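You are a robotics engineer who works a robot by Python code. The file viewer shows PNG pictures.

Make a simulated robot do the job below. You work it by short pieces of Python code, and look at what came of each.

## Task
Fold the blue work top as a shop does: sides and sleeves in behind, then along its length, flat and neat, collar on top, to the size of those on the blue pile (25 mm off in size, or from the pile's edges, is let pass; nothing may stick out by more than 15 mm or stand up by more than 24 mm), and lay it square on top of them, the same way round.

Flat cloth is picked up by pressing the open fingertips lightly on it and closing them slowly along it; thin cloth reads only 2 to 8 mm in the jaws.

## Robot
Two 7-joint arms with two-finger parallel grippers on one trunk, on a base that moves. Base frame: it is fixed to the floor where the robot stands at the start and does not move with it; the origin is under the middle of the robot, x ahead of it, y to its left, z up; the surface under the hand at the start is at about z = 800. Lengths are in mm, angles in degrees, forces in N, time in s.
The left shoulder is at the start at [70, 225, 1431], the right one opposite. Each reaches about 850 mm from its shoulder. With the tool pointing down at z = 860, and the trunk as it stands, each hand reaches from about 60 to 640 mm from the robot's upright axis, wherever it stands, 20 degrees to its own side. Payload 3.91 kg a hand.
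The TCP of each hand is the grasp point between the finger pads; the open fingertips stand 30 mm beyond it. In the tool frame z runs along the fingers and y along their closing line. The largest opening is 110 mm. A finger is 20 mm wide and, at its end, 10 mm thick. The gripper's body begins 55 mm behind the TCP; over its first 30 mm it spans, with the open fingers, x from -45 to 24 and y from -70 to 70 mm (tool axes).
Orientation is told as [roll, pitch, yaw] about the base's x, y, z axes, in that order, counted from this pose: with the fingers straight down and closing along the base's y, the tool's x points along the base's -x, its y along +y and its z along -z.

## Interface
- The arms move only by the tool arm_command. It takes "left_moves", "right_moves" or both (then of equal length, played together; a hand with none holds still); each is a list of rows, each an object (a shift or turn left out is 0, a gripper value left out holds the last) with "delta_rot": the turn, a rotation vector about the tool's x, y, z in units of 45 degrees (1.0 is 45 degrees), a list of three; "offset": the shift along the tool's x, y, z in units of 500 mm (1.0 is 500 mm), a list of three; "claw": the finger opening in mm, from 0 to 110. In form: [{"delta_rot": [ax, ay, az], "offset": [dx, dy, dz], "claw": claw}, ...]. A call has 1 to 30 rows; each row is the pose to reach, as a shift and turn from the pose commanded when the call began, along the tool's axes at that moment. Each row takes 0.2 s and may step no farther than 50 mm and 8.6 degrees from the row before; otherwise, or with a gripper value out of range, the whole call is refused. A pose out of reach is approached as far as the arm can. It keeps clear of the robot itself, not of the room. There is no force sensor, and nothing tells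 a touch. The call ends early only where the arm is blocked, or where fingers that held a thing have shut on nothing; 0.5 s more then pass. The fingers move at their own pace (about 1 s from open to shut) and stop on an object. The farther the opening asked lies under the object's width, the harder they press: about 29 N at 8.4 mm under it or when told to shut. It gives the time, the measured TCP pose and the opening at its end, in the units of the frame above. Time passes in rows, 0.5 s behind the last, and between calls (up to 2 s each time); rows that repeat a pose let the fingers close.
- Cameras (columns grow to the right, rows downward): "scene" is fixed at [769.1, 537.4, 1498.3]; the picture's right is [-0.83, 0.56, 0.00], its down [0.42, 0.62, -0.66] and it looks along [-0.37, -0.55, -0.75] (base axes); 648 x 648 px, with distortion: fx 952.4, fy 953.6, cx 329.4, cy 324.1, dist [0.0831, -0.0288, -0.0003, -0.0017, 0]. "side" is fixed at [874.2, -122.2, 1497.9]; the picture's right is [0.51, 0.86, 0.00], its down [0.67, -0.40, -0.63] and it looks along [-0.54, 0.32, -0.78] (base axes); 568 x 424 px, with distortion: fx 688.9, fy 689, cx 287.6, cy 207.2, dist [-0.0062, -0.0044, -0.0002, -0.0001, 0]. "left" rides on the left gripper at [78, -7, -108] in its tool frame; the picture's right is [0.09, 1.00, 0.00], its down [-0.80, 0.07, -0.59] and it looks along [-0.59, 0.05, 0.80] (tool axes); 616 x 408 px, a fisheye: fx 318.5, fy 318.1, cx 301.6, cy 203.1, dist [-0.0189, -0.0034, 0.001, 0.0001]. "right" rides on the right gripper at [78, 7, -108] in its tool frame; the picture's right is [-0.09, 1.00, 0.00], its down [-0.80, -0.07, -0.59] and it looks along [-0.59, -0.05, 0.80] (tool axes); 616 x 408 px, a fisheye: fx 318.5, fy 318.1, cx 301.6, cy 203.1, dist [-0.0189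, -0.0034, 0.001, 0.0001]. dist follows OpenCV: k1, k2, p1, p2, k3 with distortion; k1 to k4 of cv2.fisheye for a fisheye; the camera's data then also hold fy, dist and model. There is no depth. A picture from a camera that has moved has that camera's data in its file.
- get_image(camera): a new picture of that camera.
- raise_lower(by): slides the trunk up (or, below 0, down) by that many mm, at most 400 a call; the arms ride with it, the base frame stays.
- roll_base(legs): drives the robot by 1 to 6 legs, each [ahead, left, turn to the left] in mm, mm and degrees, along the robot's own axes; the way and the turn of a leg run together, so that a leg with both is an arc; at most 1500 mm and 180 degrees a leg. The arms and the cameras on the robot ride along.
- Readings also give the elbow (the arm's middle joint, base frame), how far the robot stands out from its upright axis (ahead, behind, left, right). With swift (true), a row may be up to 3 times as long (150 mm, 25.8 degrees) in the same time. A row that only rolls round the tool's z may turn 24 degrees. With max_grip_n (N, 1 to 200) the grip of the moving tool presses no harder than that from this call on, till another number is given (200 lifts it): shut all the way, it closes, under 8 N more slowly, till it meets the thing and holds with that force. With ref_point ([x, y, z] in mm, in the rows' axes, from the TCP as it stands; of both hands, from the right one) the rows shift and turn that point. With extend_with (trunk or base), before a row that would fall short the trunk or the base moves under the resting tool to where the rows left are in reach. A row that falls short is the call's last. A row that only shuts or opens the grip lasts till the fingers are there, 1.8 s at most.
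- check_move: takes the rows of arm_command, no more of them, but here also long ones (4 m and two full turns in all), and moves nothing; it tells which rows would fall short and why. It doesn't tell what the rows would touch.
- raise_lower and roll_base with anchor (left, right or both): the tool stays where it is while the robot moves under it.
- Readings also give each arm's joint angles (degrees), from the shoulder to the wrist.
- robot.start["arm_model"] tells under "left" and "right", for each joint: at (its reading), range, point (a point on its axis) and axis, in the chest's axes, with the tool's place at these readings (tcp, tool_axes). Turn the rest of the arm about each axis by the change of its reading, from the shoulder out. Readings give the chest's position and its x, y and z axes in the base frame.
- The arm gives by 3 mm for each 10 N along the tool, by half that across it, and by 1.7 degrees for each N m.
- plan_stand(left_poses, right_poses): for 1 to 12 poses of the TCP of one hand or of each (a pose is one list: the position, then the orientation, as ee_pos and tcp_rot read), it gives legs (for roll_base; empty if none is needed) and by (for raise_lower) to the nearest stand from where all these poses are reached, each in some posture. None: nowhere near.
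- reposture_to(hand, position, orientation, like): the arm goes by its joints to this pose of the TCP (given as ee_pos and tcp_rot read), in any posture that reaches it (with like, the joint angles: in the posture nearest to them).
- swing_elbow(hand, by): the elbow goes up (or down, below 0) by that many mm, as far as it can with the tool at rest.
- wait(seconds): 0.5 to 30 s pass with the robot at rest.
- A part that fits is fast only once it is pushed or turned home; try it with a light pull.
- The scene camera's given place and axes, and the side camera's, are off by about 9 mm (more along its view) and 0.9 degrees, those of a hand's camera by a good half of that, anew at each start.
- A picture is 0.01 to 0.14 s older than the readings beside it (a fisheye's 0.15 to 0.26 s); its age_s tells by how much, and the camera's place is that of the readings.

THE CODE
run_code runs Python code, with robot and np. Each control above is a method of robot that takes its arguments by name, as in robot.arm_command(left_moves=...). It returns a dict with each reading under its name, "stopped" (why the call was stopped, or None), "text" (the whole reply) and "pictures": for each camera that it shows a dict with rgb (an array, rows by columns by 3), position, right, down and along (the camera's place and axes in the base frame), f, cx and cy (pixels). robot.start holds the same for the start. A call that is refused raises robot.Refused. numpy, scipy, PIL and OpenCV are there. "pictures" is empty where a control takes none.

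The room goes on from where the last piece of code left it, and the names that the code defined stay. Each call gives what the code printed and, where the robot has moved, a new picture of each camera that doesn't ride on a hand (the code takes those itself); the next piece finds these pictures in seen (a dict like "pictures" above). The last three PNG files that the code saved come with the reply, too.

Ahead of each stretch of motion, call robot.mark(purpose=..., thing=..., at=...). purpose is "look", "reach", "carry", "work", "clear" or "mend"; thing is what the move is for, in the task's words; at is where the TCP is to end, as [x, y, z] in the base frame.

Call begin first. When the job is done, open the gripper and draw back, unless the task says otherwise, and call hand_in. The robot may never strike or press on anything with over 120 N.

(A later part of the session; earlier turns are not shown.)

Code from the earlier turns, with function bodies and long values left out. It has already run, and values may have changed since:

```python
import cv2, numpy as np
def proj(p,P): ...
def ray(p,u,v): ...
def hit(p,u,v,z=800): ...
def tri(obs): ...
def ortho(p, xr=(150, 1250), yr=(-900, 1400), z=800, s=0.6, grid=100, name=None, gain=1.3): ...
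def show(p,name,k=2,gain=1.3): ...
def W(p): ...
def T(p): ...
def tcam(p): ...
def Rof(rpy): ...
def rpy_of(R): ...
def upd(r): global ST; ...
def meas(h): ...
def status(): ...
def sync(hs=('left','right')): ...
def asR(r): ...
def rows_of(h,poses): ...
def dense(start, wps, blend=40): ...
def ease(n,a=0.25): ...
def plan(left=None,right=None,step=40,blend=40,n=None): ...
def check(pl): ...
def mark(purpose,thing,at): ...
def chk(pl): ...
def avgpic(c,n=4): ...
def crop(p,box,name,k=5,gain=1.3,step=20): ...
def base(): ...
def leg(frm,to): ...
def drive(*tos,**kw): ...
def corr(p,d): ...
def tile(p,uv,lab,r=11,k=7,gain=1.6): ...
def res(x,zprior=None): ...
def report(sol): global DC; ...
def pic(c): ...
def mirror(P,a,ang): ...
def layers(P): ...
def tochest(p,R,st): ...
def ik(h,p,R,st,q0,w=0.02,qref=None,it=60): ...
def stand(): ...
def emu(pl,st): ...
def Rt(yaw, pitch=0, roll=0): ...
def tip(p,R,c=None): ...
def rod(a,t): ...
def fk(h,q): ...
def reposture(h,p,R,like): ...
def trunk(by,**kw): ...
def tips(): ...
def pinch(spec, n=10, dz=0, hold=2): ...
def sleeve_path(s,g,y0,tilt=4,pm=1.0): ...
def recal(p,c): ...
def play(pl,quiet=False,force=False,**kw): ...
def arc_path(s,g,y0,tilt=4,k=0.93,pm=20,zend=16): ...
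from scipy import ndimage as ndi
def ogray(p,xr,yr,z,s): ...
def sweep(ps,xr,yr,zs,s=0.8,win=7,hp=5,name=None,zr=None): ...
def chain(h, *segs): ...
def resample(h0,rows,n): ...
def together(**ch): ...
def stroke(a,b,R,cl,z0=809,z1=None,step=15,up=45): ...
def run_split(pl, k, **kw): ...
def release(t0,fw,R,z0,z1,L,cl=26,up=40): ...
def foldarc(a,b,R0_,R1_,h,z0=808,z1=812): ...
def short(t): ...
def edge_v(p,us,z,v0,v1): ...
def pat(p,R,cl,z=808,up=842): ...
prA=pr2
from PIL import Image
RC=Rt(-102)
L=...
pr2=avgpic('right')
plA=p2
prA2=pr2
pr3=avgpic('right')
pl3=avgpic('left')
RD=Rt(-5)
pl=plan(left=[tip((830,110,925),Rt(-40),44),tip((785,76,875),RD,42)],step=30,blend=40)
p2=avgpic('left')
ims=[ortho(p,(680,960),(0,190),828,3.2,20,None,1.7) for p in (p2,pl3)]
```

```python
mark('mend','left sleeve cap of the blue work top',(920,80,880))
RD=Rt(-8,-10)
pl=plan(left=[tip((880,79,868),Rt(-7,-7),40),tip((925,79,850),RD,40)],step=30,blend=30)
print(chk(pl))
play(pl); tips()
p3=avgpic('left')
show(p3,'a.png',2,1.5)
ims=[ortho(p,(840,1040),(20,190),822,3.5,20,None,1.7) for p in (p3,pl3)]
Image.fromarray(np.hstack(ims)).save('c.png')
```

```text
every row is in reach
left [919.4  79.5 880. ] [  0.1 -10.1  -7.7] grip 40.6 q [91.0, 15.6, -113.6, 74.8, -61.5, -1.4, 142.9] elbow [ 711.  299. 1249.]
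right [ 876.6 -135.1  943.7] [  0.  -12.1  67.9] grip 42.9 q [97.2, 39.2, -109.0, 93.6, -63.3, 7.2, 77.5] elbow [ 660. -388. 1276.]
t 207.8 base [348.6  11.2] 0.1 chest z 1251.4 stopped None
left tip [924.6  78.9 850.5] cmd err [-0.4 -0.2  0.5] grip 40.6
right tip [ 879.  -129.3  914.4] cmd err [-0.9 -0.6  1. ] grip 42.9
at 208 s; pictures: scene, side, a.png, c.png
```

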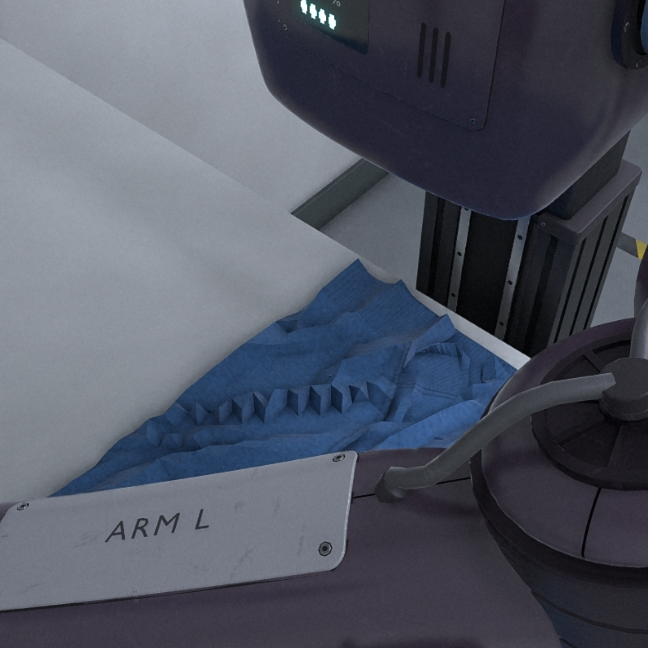

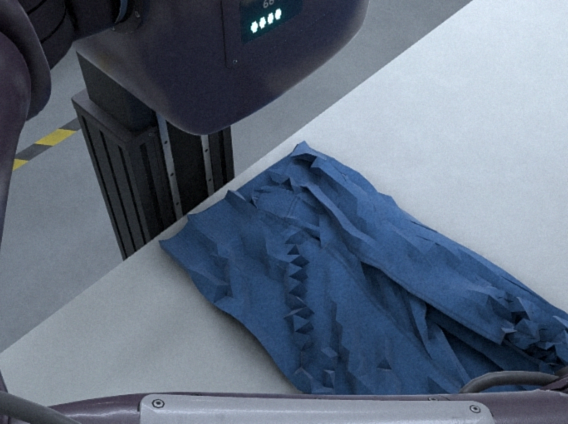

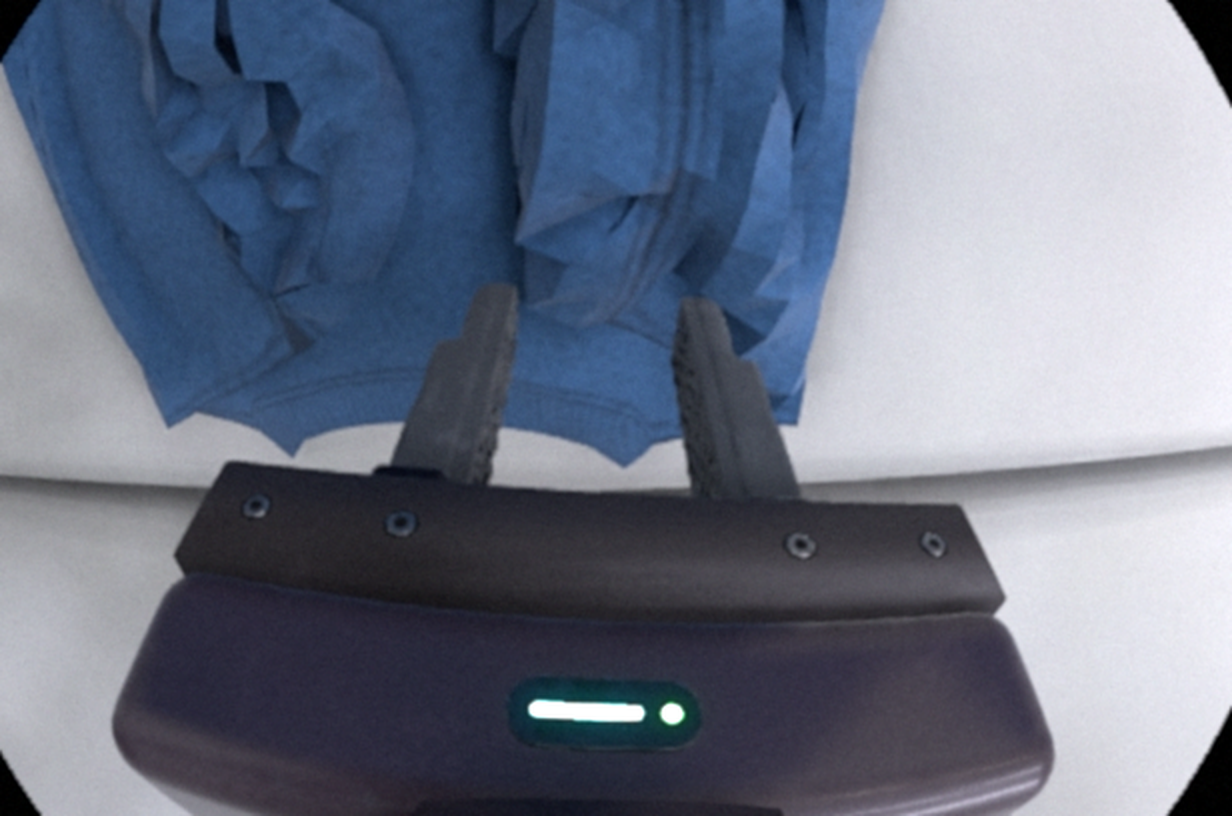

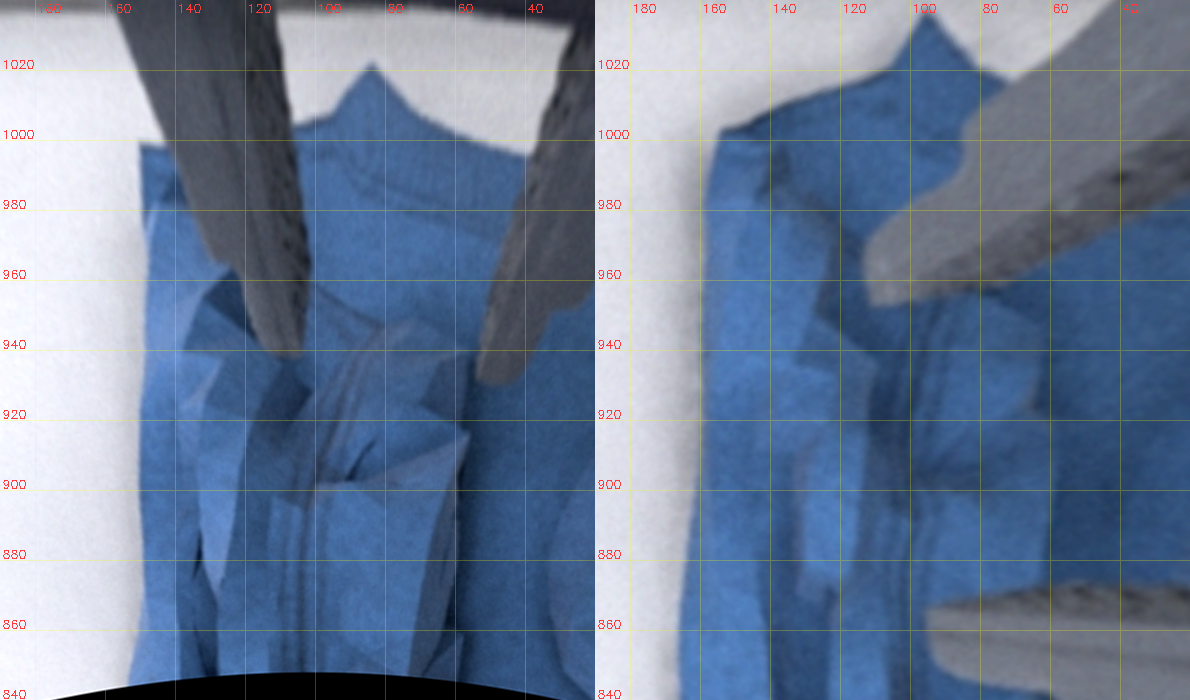

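```python
mark('mend','left sleeve cap of the blue work top',(950,52,850))
play(plan(left=[tip((922,75,812),RD,40)],step=14),quiet=True)
play(pinch({'left':-1},n=8,hold=2)); tips()
g=meas('left'); print(g)
```

```text
left [914.2  58.9 842.7] [  0.  -10.1  -8.1] grip 5.8 q [86.8, 11.3, -115.3, 70.2, -58.2, -2.8, 143.0] elbow [ 713.  278. 1227.]
right [ 876.7 -135.   943.6] [  0.  -12.1  67.9] grip 42.9 q [97.2, 39.1, -109.0, 93.6, -63.3, 7.2, 77.4] elbow [ 660. -388. 1276.]
t 216.7 base [348.6  11.2] 0.1 chest z 1252.1 stopped None
left tip [919.4  58.2 813.2] cmd err [-0.2  0.5  1.2] grip 5.8
right tip [ 879.1 -129.2  914.3] cmd err [-0.8 -0.5  0.9] grip 42.9
(array([914.19382179,  58.89606268, 842.7       ]), array([[-9.74681439e-01,  1.40901232e-01,  1.73617208e-01],
       [ 1.38717711e-01,  9.90023658e-01, -2.47093877e-02],
       [-1.75366726e-01, -1.73472348e-18, -9.84503180e-01]]))
at 217 s; pictures: scene, side
```

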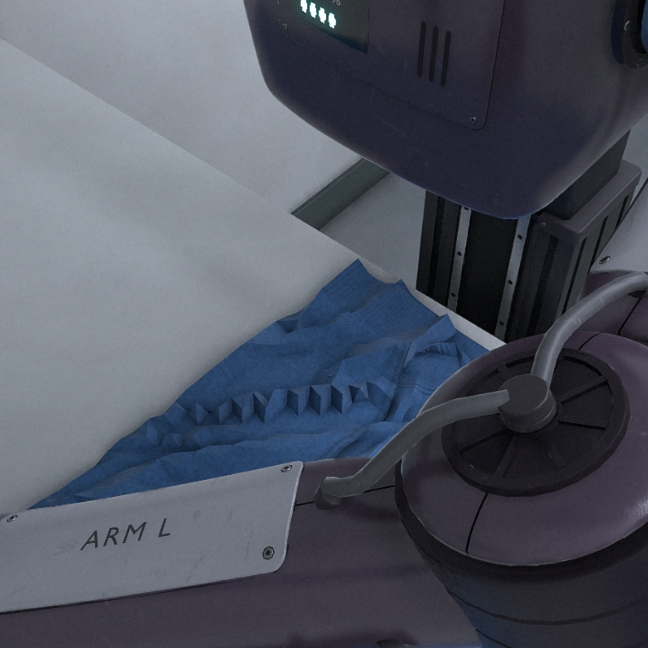

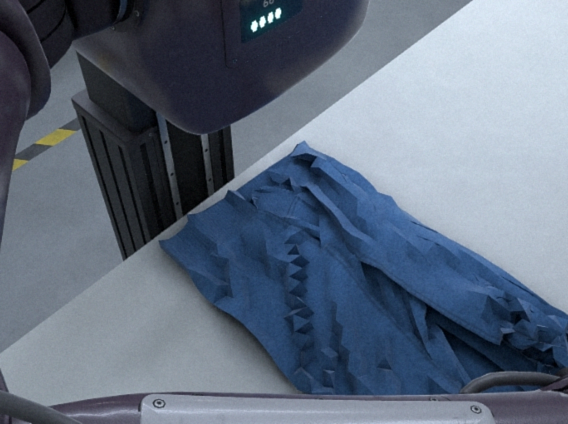

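```python
pB=avgpic('left'); pdB=avgpic('side'); prB=avgpic('right')
play(plan(left=[tip((924,58,828),RD),tip((954,52,824),RD)],step=10,blend=8)); tips()
p3=avgpic('left'); pd2=avgpic('side'); pr2=avgpic('right')
Image.fromarray(np.vstack([np.clip(p['rgb'][:260].astype(float)*1.5,0,255).astype(np.uint8) for p in (pB,p3)])).resize((1232,1040),Image.LANCZOS).save('a.png')
Image.fromarray(np.vstack([np.clip(p['rgb'][:260].astype(float)*1.5,0,255).astype(np.uint8) for p in (prB,pr2)])).resize((1232,1040),Image.LANCZOS).save('b.png')
Image.fromarray(np.hstack([np.clip(p['rgb'][124:,268:].astype(float)*1.7,0,255).astype(np.uint8) for p in (pdB,pd2)])).resize((1800,900),Image.LANCZOS).save('c.png')
```

```text
left [947.9  52.9 854.9] [ -0.  -10.   -8.1] grip 5.8 q [86.8, 6.7, -114.7, 59.7, -59.5, 1.9, 138.3] elbow [ 716.  253. 1227.]
right [ 876.7 -135.1  943.6] [  0.  -12.1  67.9] grip 42.9 q [97.2, 39.2, -109.0, 93.6, -63.3, 7.2, 77.4] elbow [ 660. -388. 1276.]
t 218.2 base [348.6  11.2] 0.1 chest z 1252.1 stopped None
left tip [953.   52.1 825.4] cmd err [-1.   0.1  1.4] grip 5.8
right tip [ 879.1 -129.3  914.3] cmd err [-0.8 -0.6  0.9] grip 42.9
at 218 s; pictures: scene, side, a.png, b.png, c.png
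```

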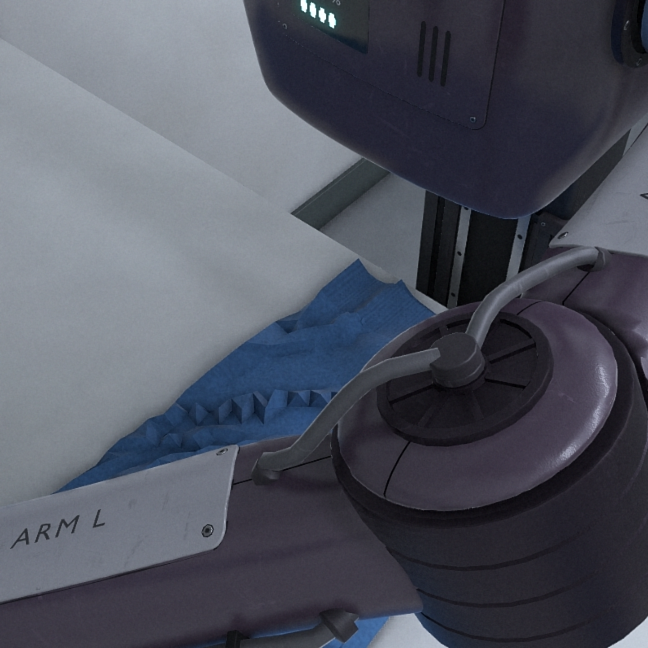

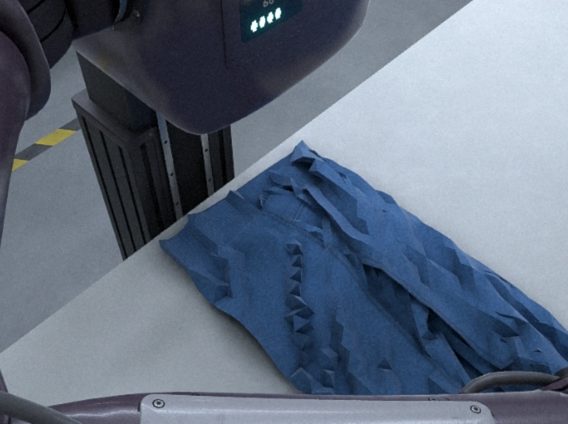

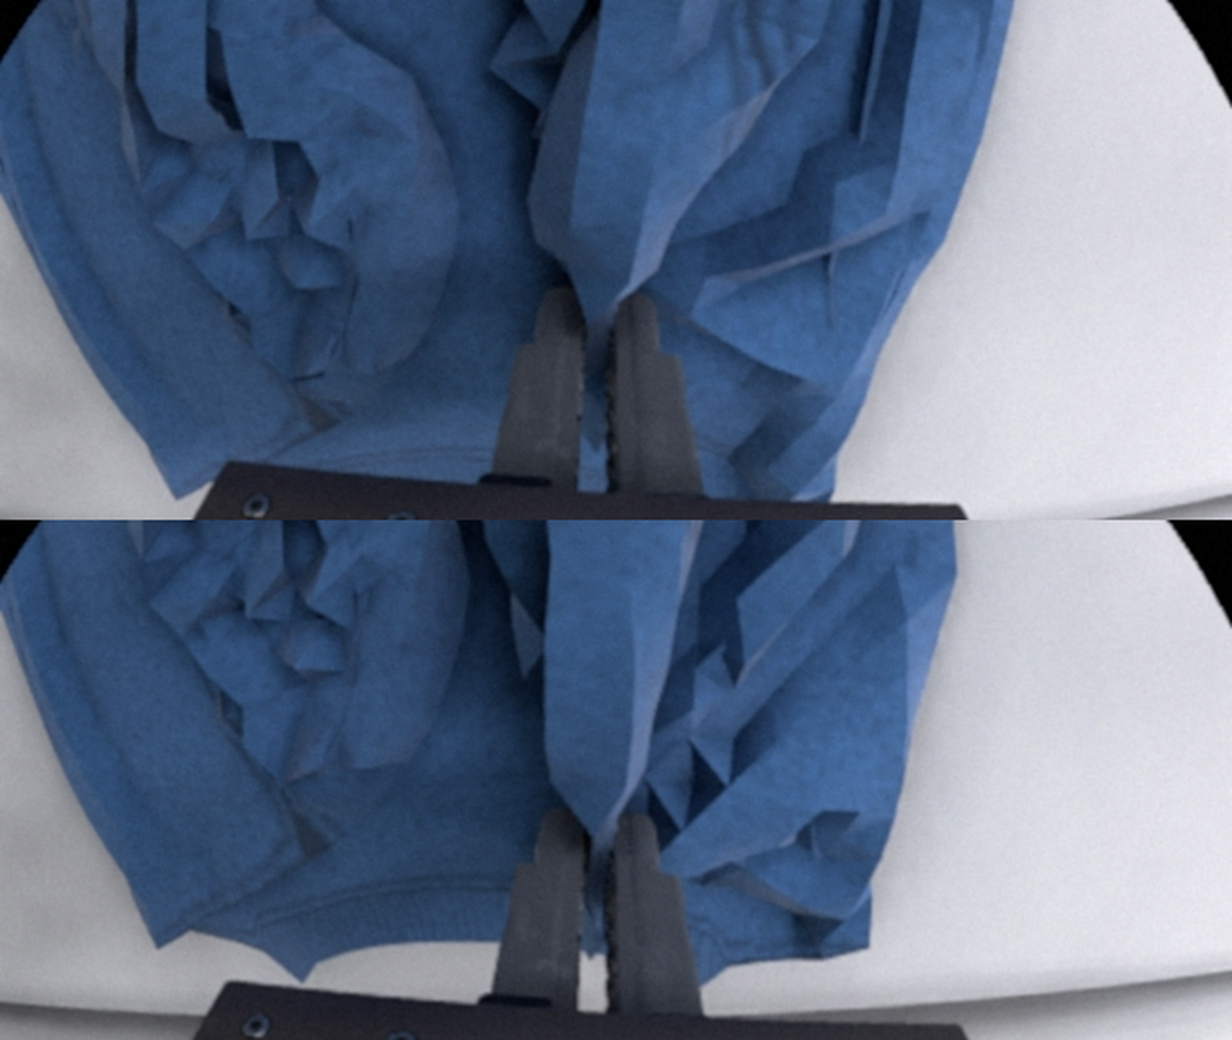

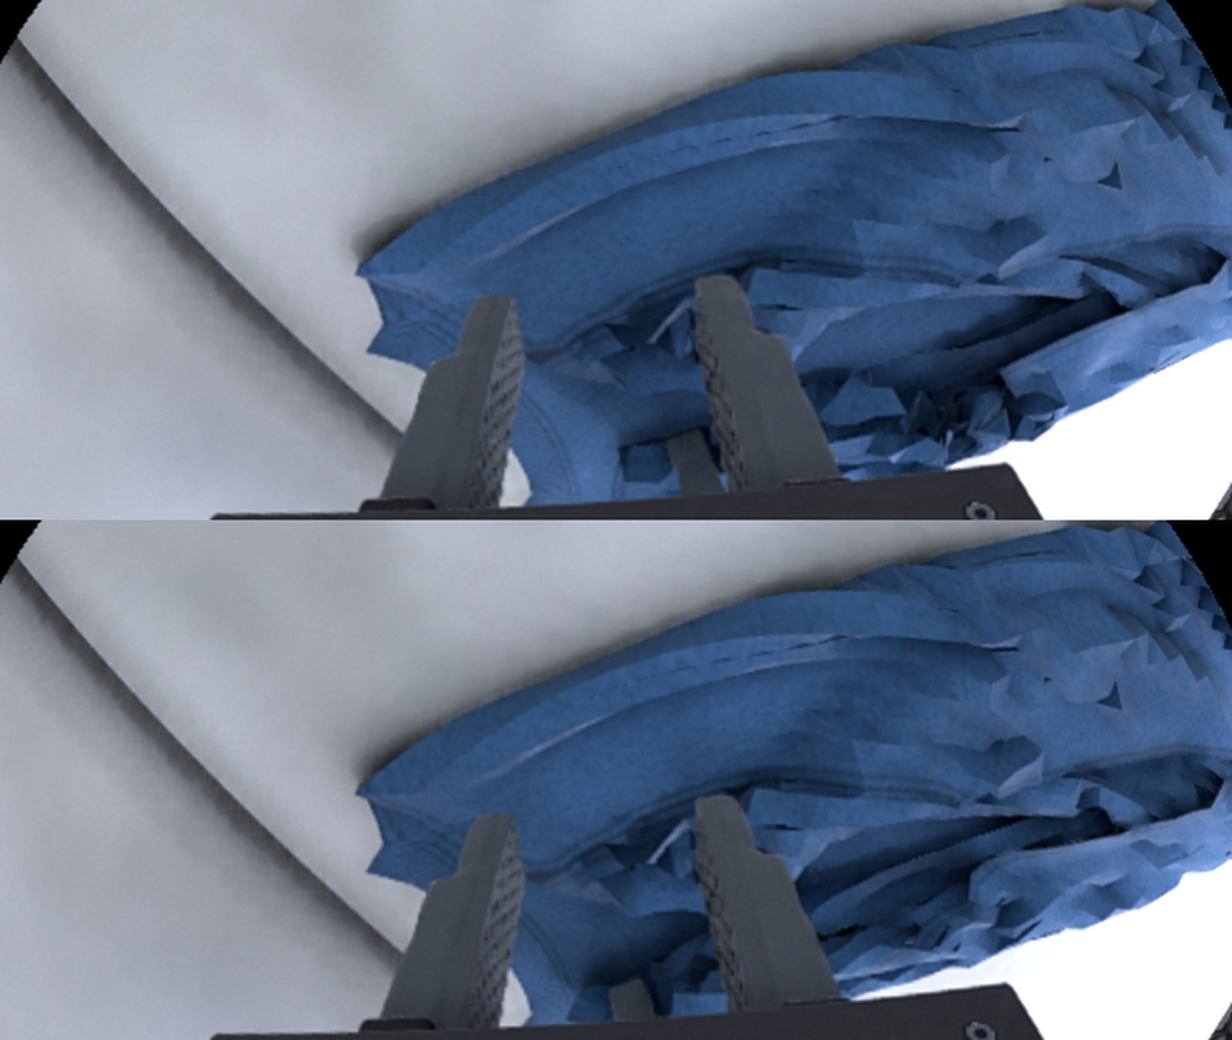

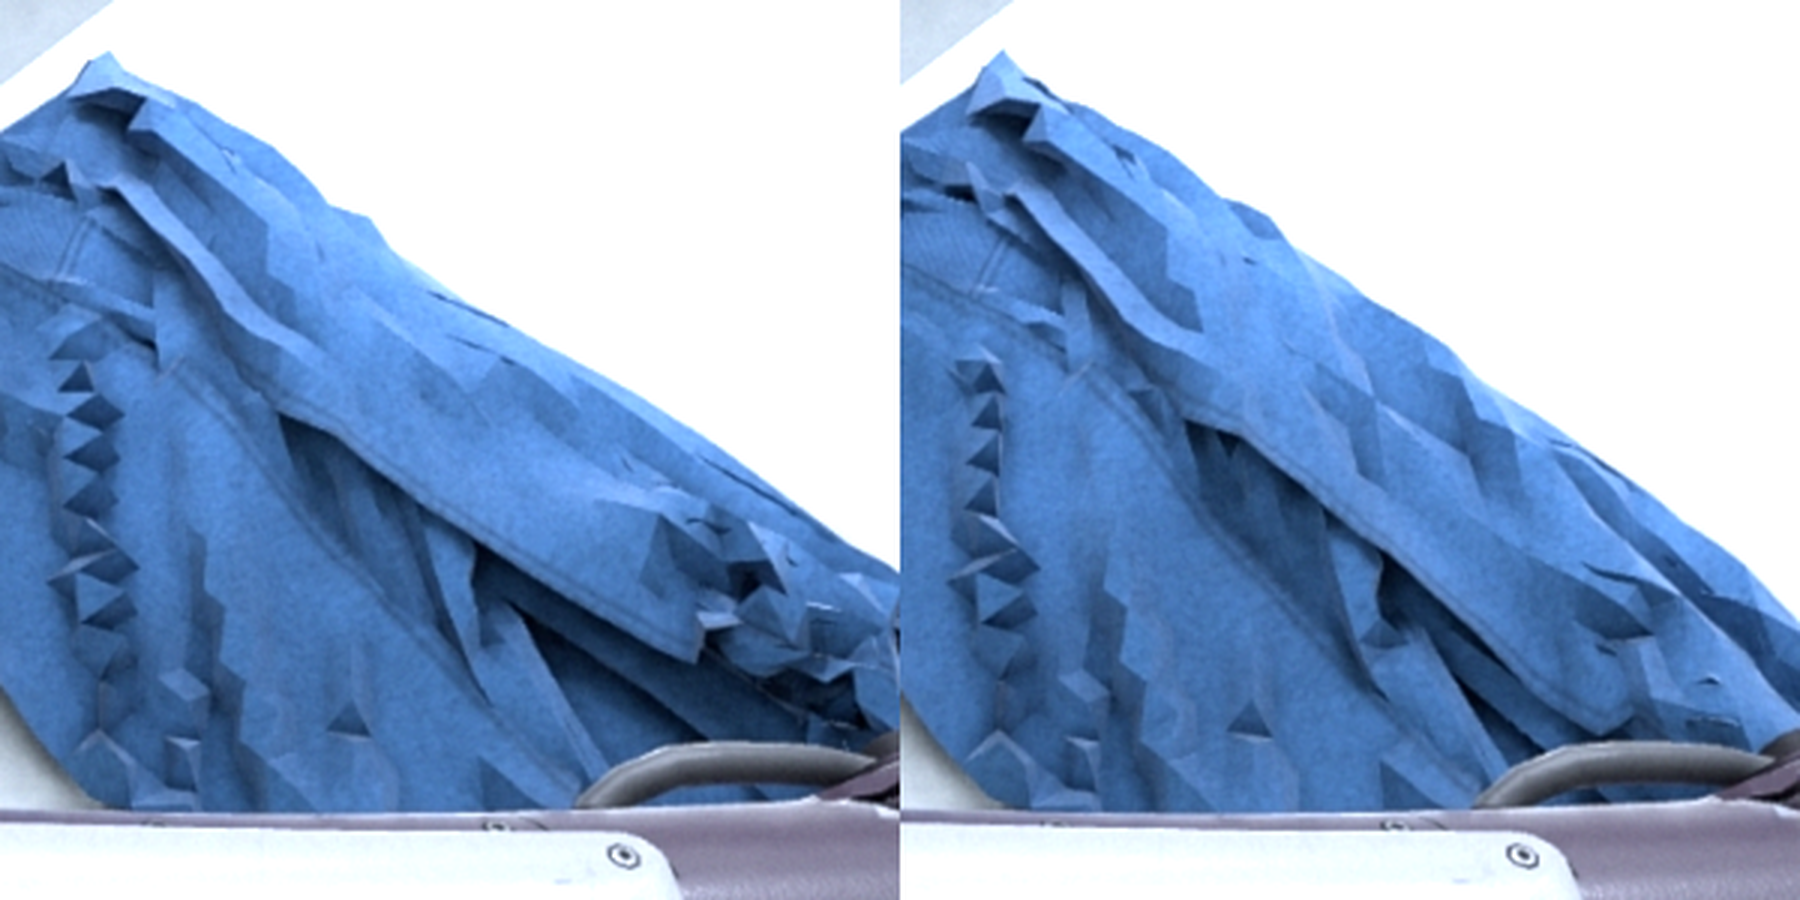

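```python
mark('clear','left sleeve cap of the blue work top',(880,150,960))
L=chain('left',('go',[tip((946,55,817),RD,12),tip((946,49,817),RD,26)],3),('go',[tip((946,34,819),RD,28),tip((940,32,860),RD,32),tip((870,70,935),Rt(-12,-2),44)],30,25))
pl=together(left=L)
print(chk(pl))
play(pl); tips()
p3=avgpic('left'); pd2=avgpic('side'); pr2=avgpic('right')
show(p3,'a.png',2,1.5)
ortho(p3,(740,1060),(-170,200),815,2.6,25,'b.png',1.6)
```

```text
every row is in reach
left [867.8  70.7 966.3] [ -0.2  -2.2 -11.7] grip 44.1 q [101.4, 17.8, -110.1, 85.9, -72.7, 10.0, 146.4] elbow [ 703.  311. 1304.]
right [ 876.8 -135.1  943.5] [  0.  -12.1  67.8] grip 42.9 q [96.8, 39.2, -108.7, 93.4, -63.4, 7.0, 77.2] elbow [ 660. -388. 1276.]
t 221.9 base [348.6  11.2] 0.1 chest z 1252.6 stopped None
left tip [868.9  70.4 936.3] cmd err [-1.2  0.5  1.3] grip 44.1
right tip [ 879.2 -129.3  914.2] cmd err [-0.7 -0.6  0.8] grip 42.9
at 222 s; pictures: scene, side, a.png, b.png
```

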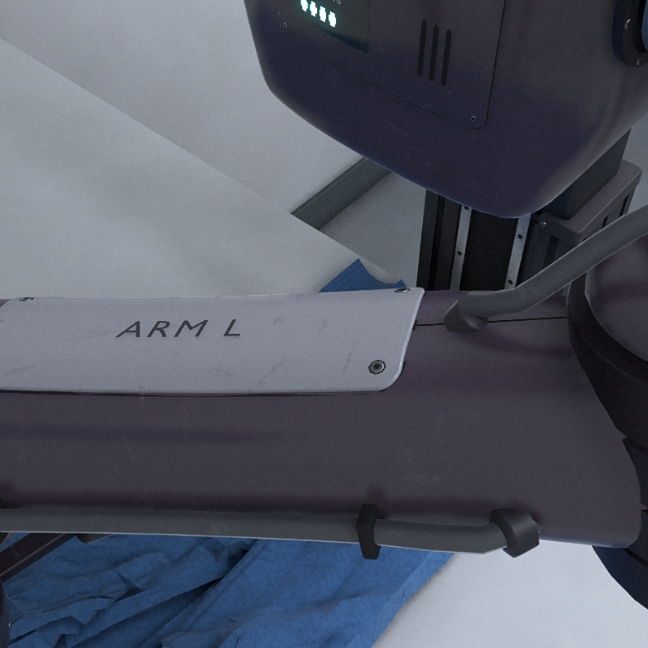

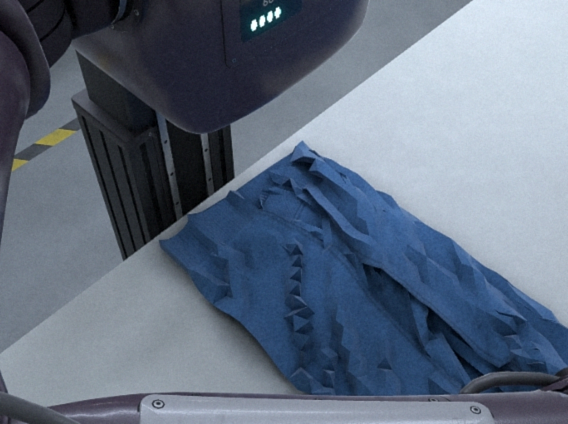

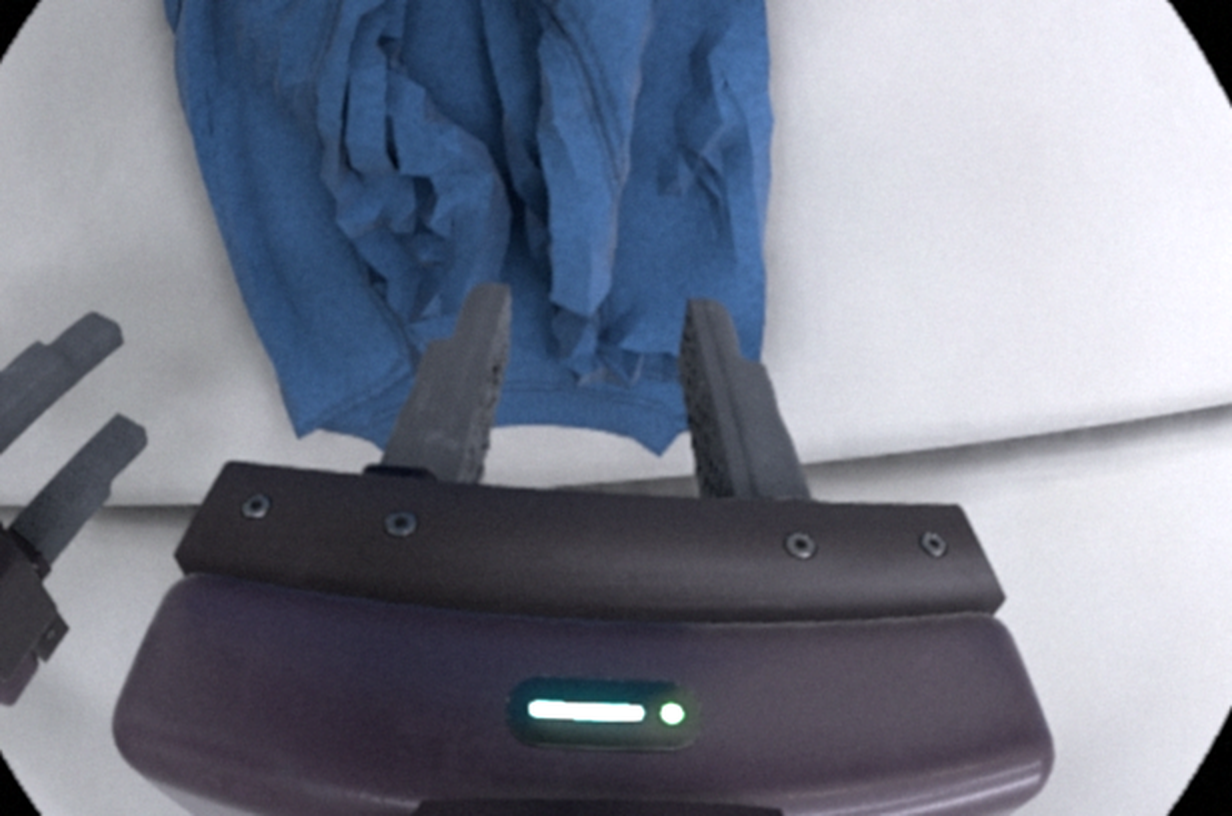

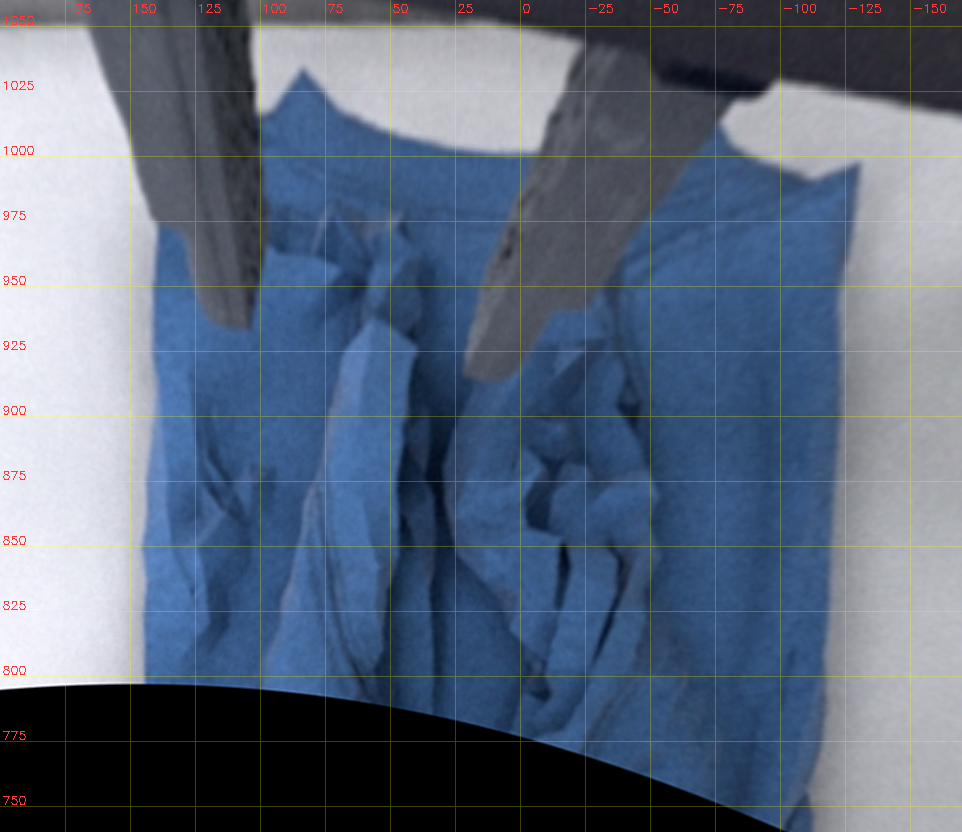

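```python
plA=p3
mark('reach','left shoulder of the blue work top',(880,135,950))
pl=plan(left=[tip((872,135,925),Rt(-40,-6),45)],step=30)
play(pl); tips()
p3=avgpic('left')
r1=sweep([plA,p3],(760,1040),(-150,170),np.arange(798,870,1.0),s=3.2,win=9,hp=7,name='a.png')
show(p3,'b.png',2,1.5)
```

```text
left [868.  137.3 955.1] [  0.1  -6.3 -39.9] grip 44.1 q [104.6, 30.7, -116.6, 95.3, -64.0, 7.9, 114.6] elbow [ 677.  375. 1312.]
right [ 876.6 -134.6  943.6] [  0.  -12.   67.9] grip 42.9 q [96.8, 39.2, -108.7, 93.4, -63.4, 7.0, 77.2] elbow [ 660. -388. 1276.]
t 224.2 base [348.6  11.2] 0.1 chest z 1253.2 stopped None
left tip [870.6 135.2 925.3] cmd err [-1.6  0.3  0.3] grip 44.1
right tip [ 879.  -128.8  914.3] cmd err [-0.9 -0.1  0.9] grip 42.9
at 224 s; pictures: scene, side, a.png, b.png
```

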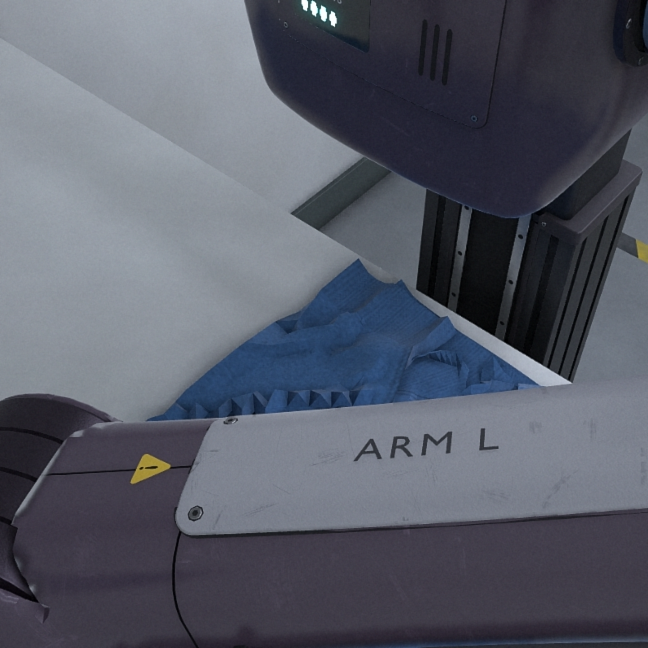

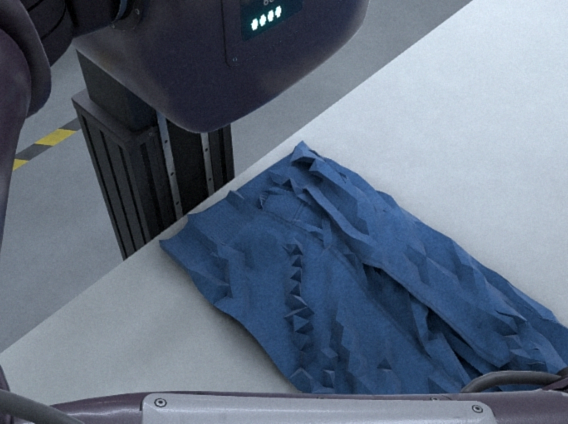

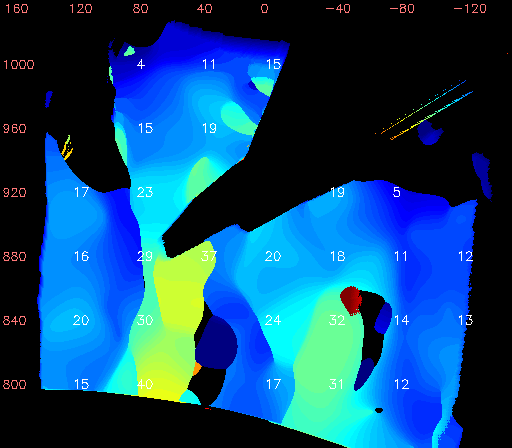

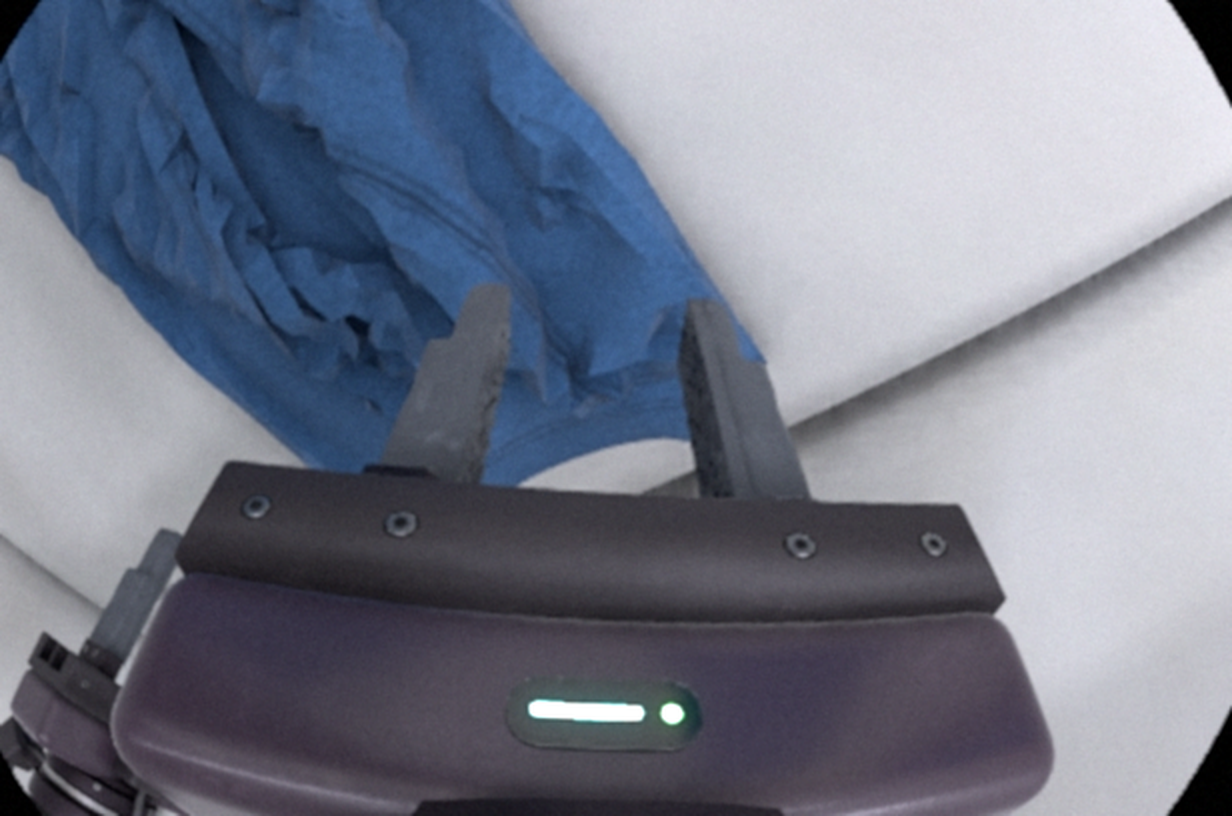

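```python
mark('reach','shoulders of the blue work top',(995,128,875))
RL=Rt(-76,-15,-3); RR=Rt(76,-15,3)
pl=plan(left=[tip((950,132,885),Rt(-62,-11,-2),44),tip((996,128,848),RL,44)],right=[tip((945,-122,885),Rt(72,-14,2),44),tip((992,-114,848),RR,44)],step=25,blend=30)
print(chk(pl))
plA=p3; prA2=avgpic('right')
play(pl); tips()
p3=avgpic('left'); pr3=avgpic('right')
crop(p3,(140,0,480,260),'a.png',3.2,1.6); crop(pr3,(140,0,480,260),'b.png',3.2,1.6)
ims=[ortho(p3,(930,1070),(50,190),805,4,20,None,1.7),ortho(pr3,(930,1070),(-180,-40),805,4,20,None,1.7)]
Image.fromarray(np.hstack(ims)).save('c.png')
```

```text
every row is in reach
left [994.8 136.1 877.9] [ -2.9 -15.1 -75.7] grip 44.1 q [91.0, 11.6, -128.1, 46.8, -47.6, 35.7, 62.3] elbow [ 713.  282. 1246.]
right [ 990.9 -121.9  877. ] [  2.9 -15.2  75.9] grip 42.9 q [86.9, 14.1, -115.9, 44.0, -57.8, 28.4, 51.6] elbow [ 711. -269. 1228.]
t 227.7 base [348.6  11.2] 0.1 chest z 1253.2 stopped None
left tip [995.3 128.1 849. ] cmd err [-0.8  0.2  1. ] grip 44.1
right tip [ 991.4 -113.9  848.1] cmd err [-0.7 -0.   0.1] grip 42.9
at 228 s; pictures: scene, side, a.png, b.png, c.png
```

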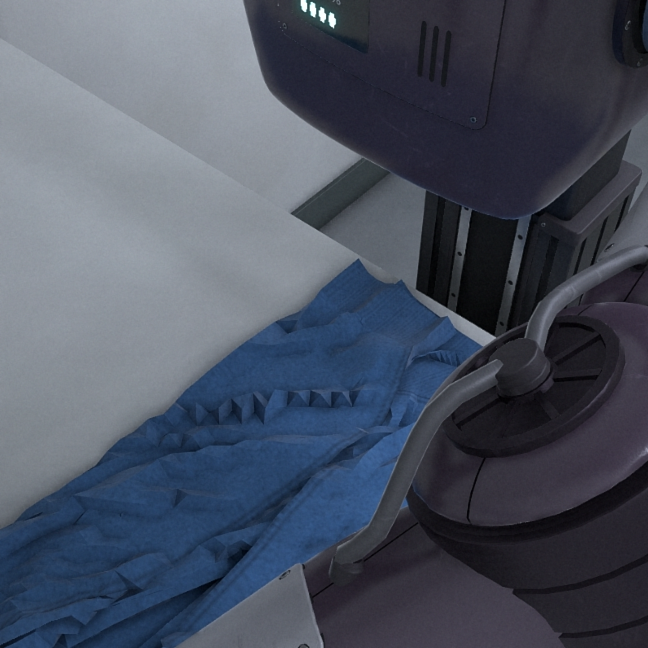

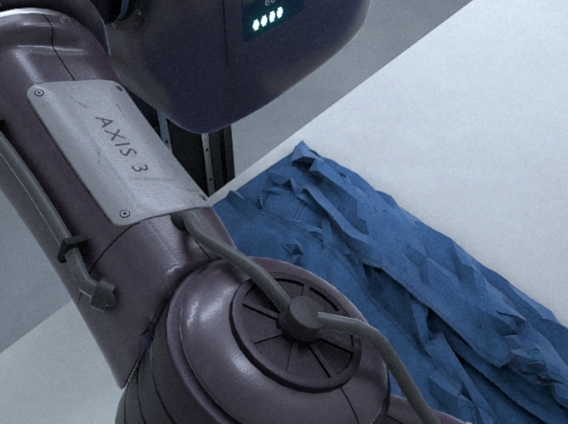

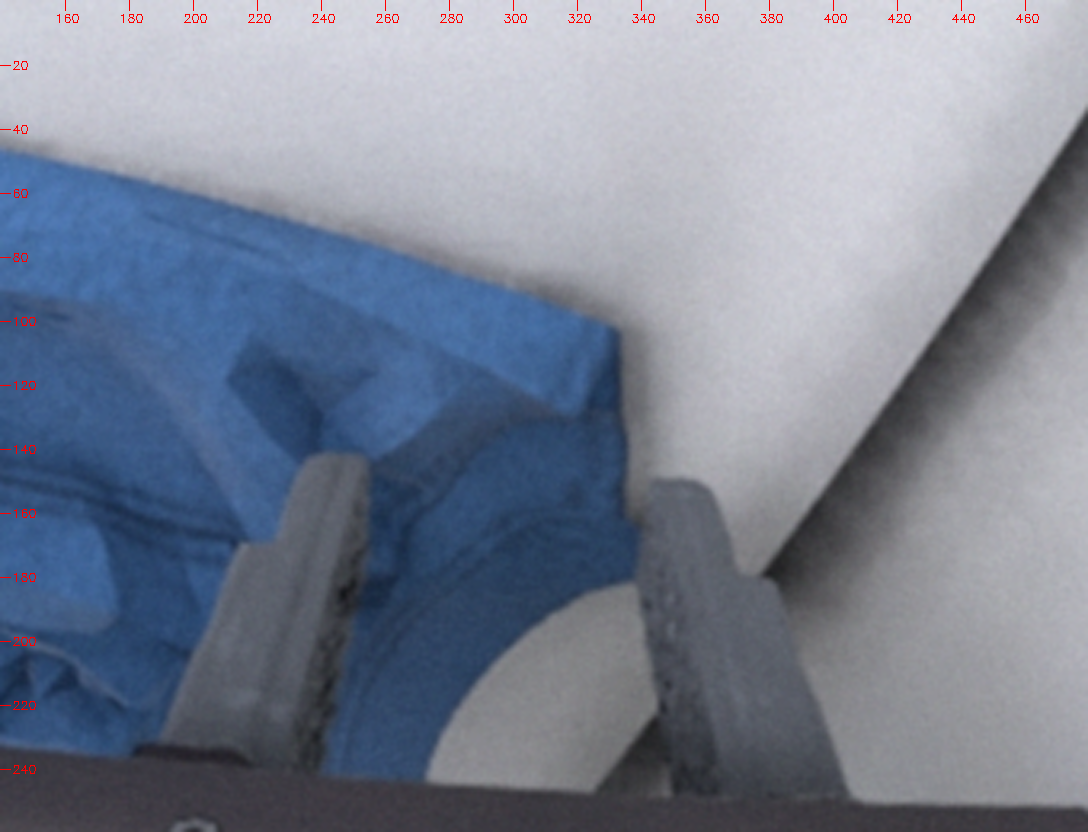

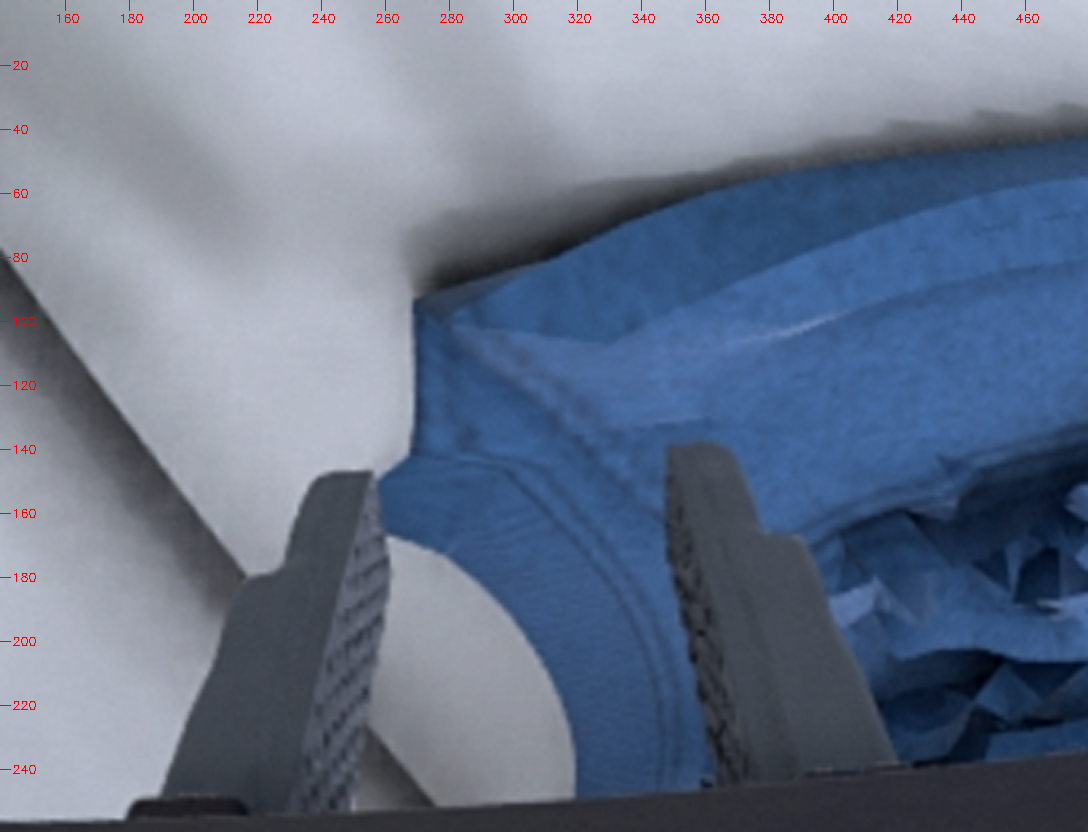

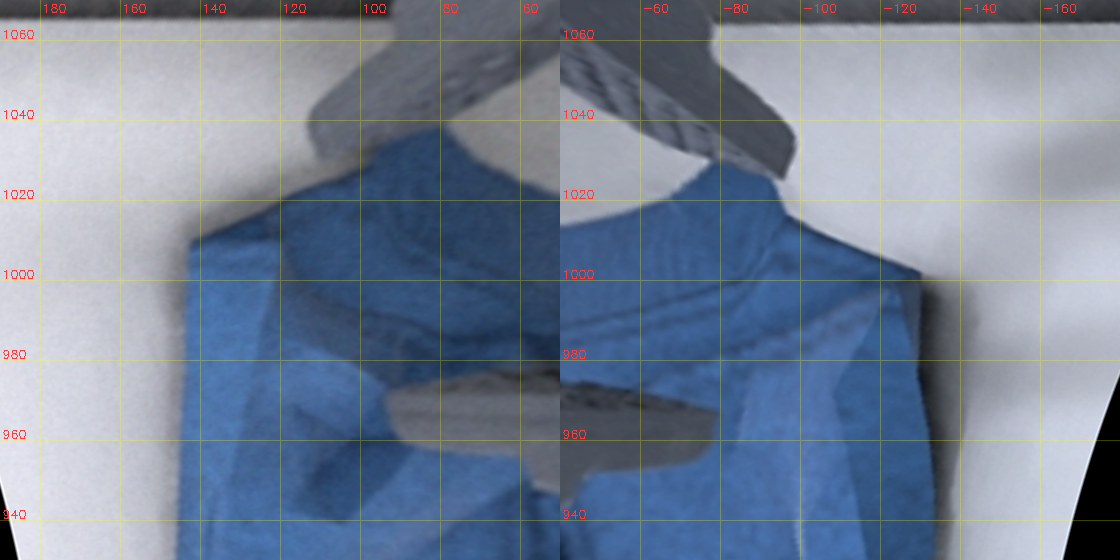

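```python
def samp(p,Pts):
    uv=np.array([proj(p,x) for x in Pts]) if False else proj(p,Pts)
    g=p['rgb'].astype(np.float32).mean(2)
    return uv,g
print(proj(p3,np.array([[1080,100,850],[1080,120,850.]])))
def wallimg(p,u,vr,zr,s=1.0):
    vv,zz=np.meshgrid(np.arange(vr[1],vr[0],-s),np.arange(zr[1],zr[0],-s))
    Pts=np.stack([np.full(vv.size,float(u)),vv.ravel(),zz.ravel()],1)
    uv=proj(p,Pts).astype(np.float32)
    g=p['rgb'].astype(np.float32).mean(2)
    return cv2.remap(g,uv[:,0].reshape(vv.shape),uv[:,1].reshape(vv.shape),cv2.INTER_LINEAR,borderValue=0)
ims=[]
for p in (p3,plA,pl3,pr3,prA2,prA):
    w=wallimg(p,1085,(-350,350),(740,960),1.0)
    hp=ndi.gaussian_filter(w,2)-ndi.gaussian_filter(w,25)
    ims.append(np.hstack([np.clip(w*1.3,0,255),np.clip(128+hp*25,0,255)]))
Image.fromarray(np.vstack(ims).astype(np.uint8)).save('a.png')
# table far edge
for p,px in ((p3,(420,123)),(p3,(480,36)),(pr3,(150,92)),(pr3,(215,178))): print(hit(p,*px,800))
```

```text
[[406.57117484 228.78793483]
 [423.78814279 212.00901761]]
[1069.2504641   148.27475103  800.        ]
[1069.26112064  219.9835923   800.        ]
[1067.50736037 -159.57471093  800.        ]
[1067.55912434  -76.24510817  800.        ]
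at 228 s; pictures: a.png
```

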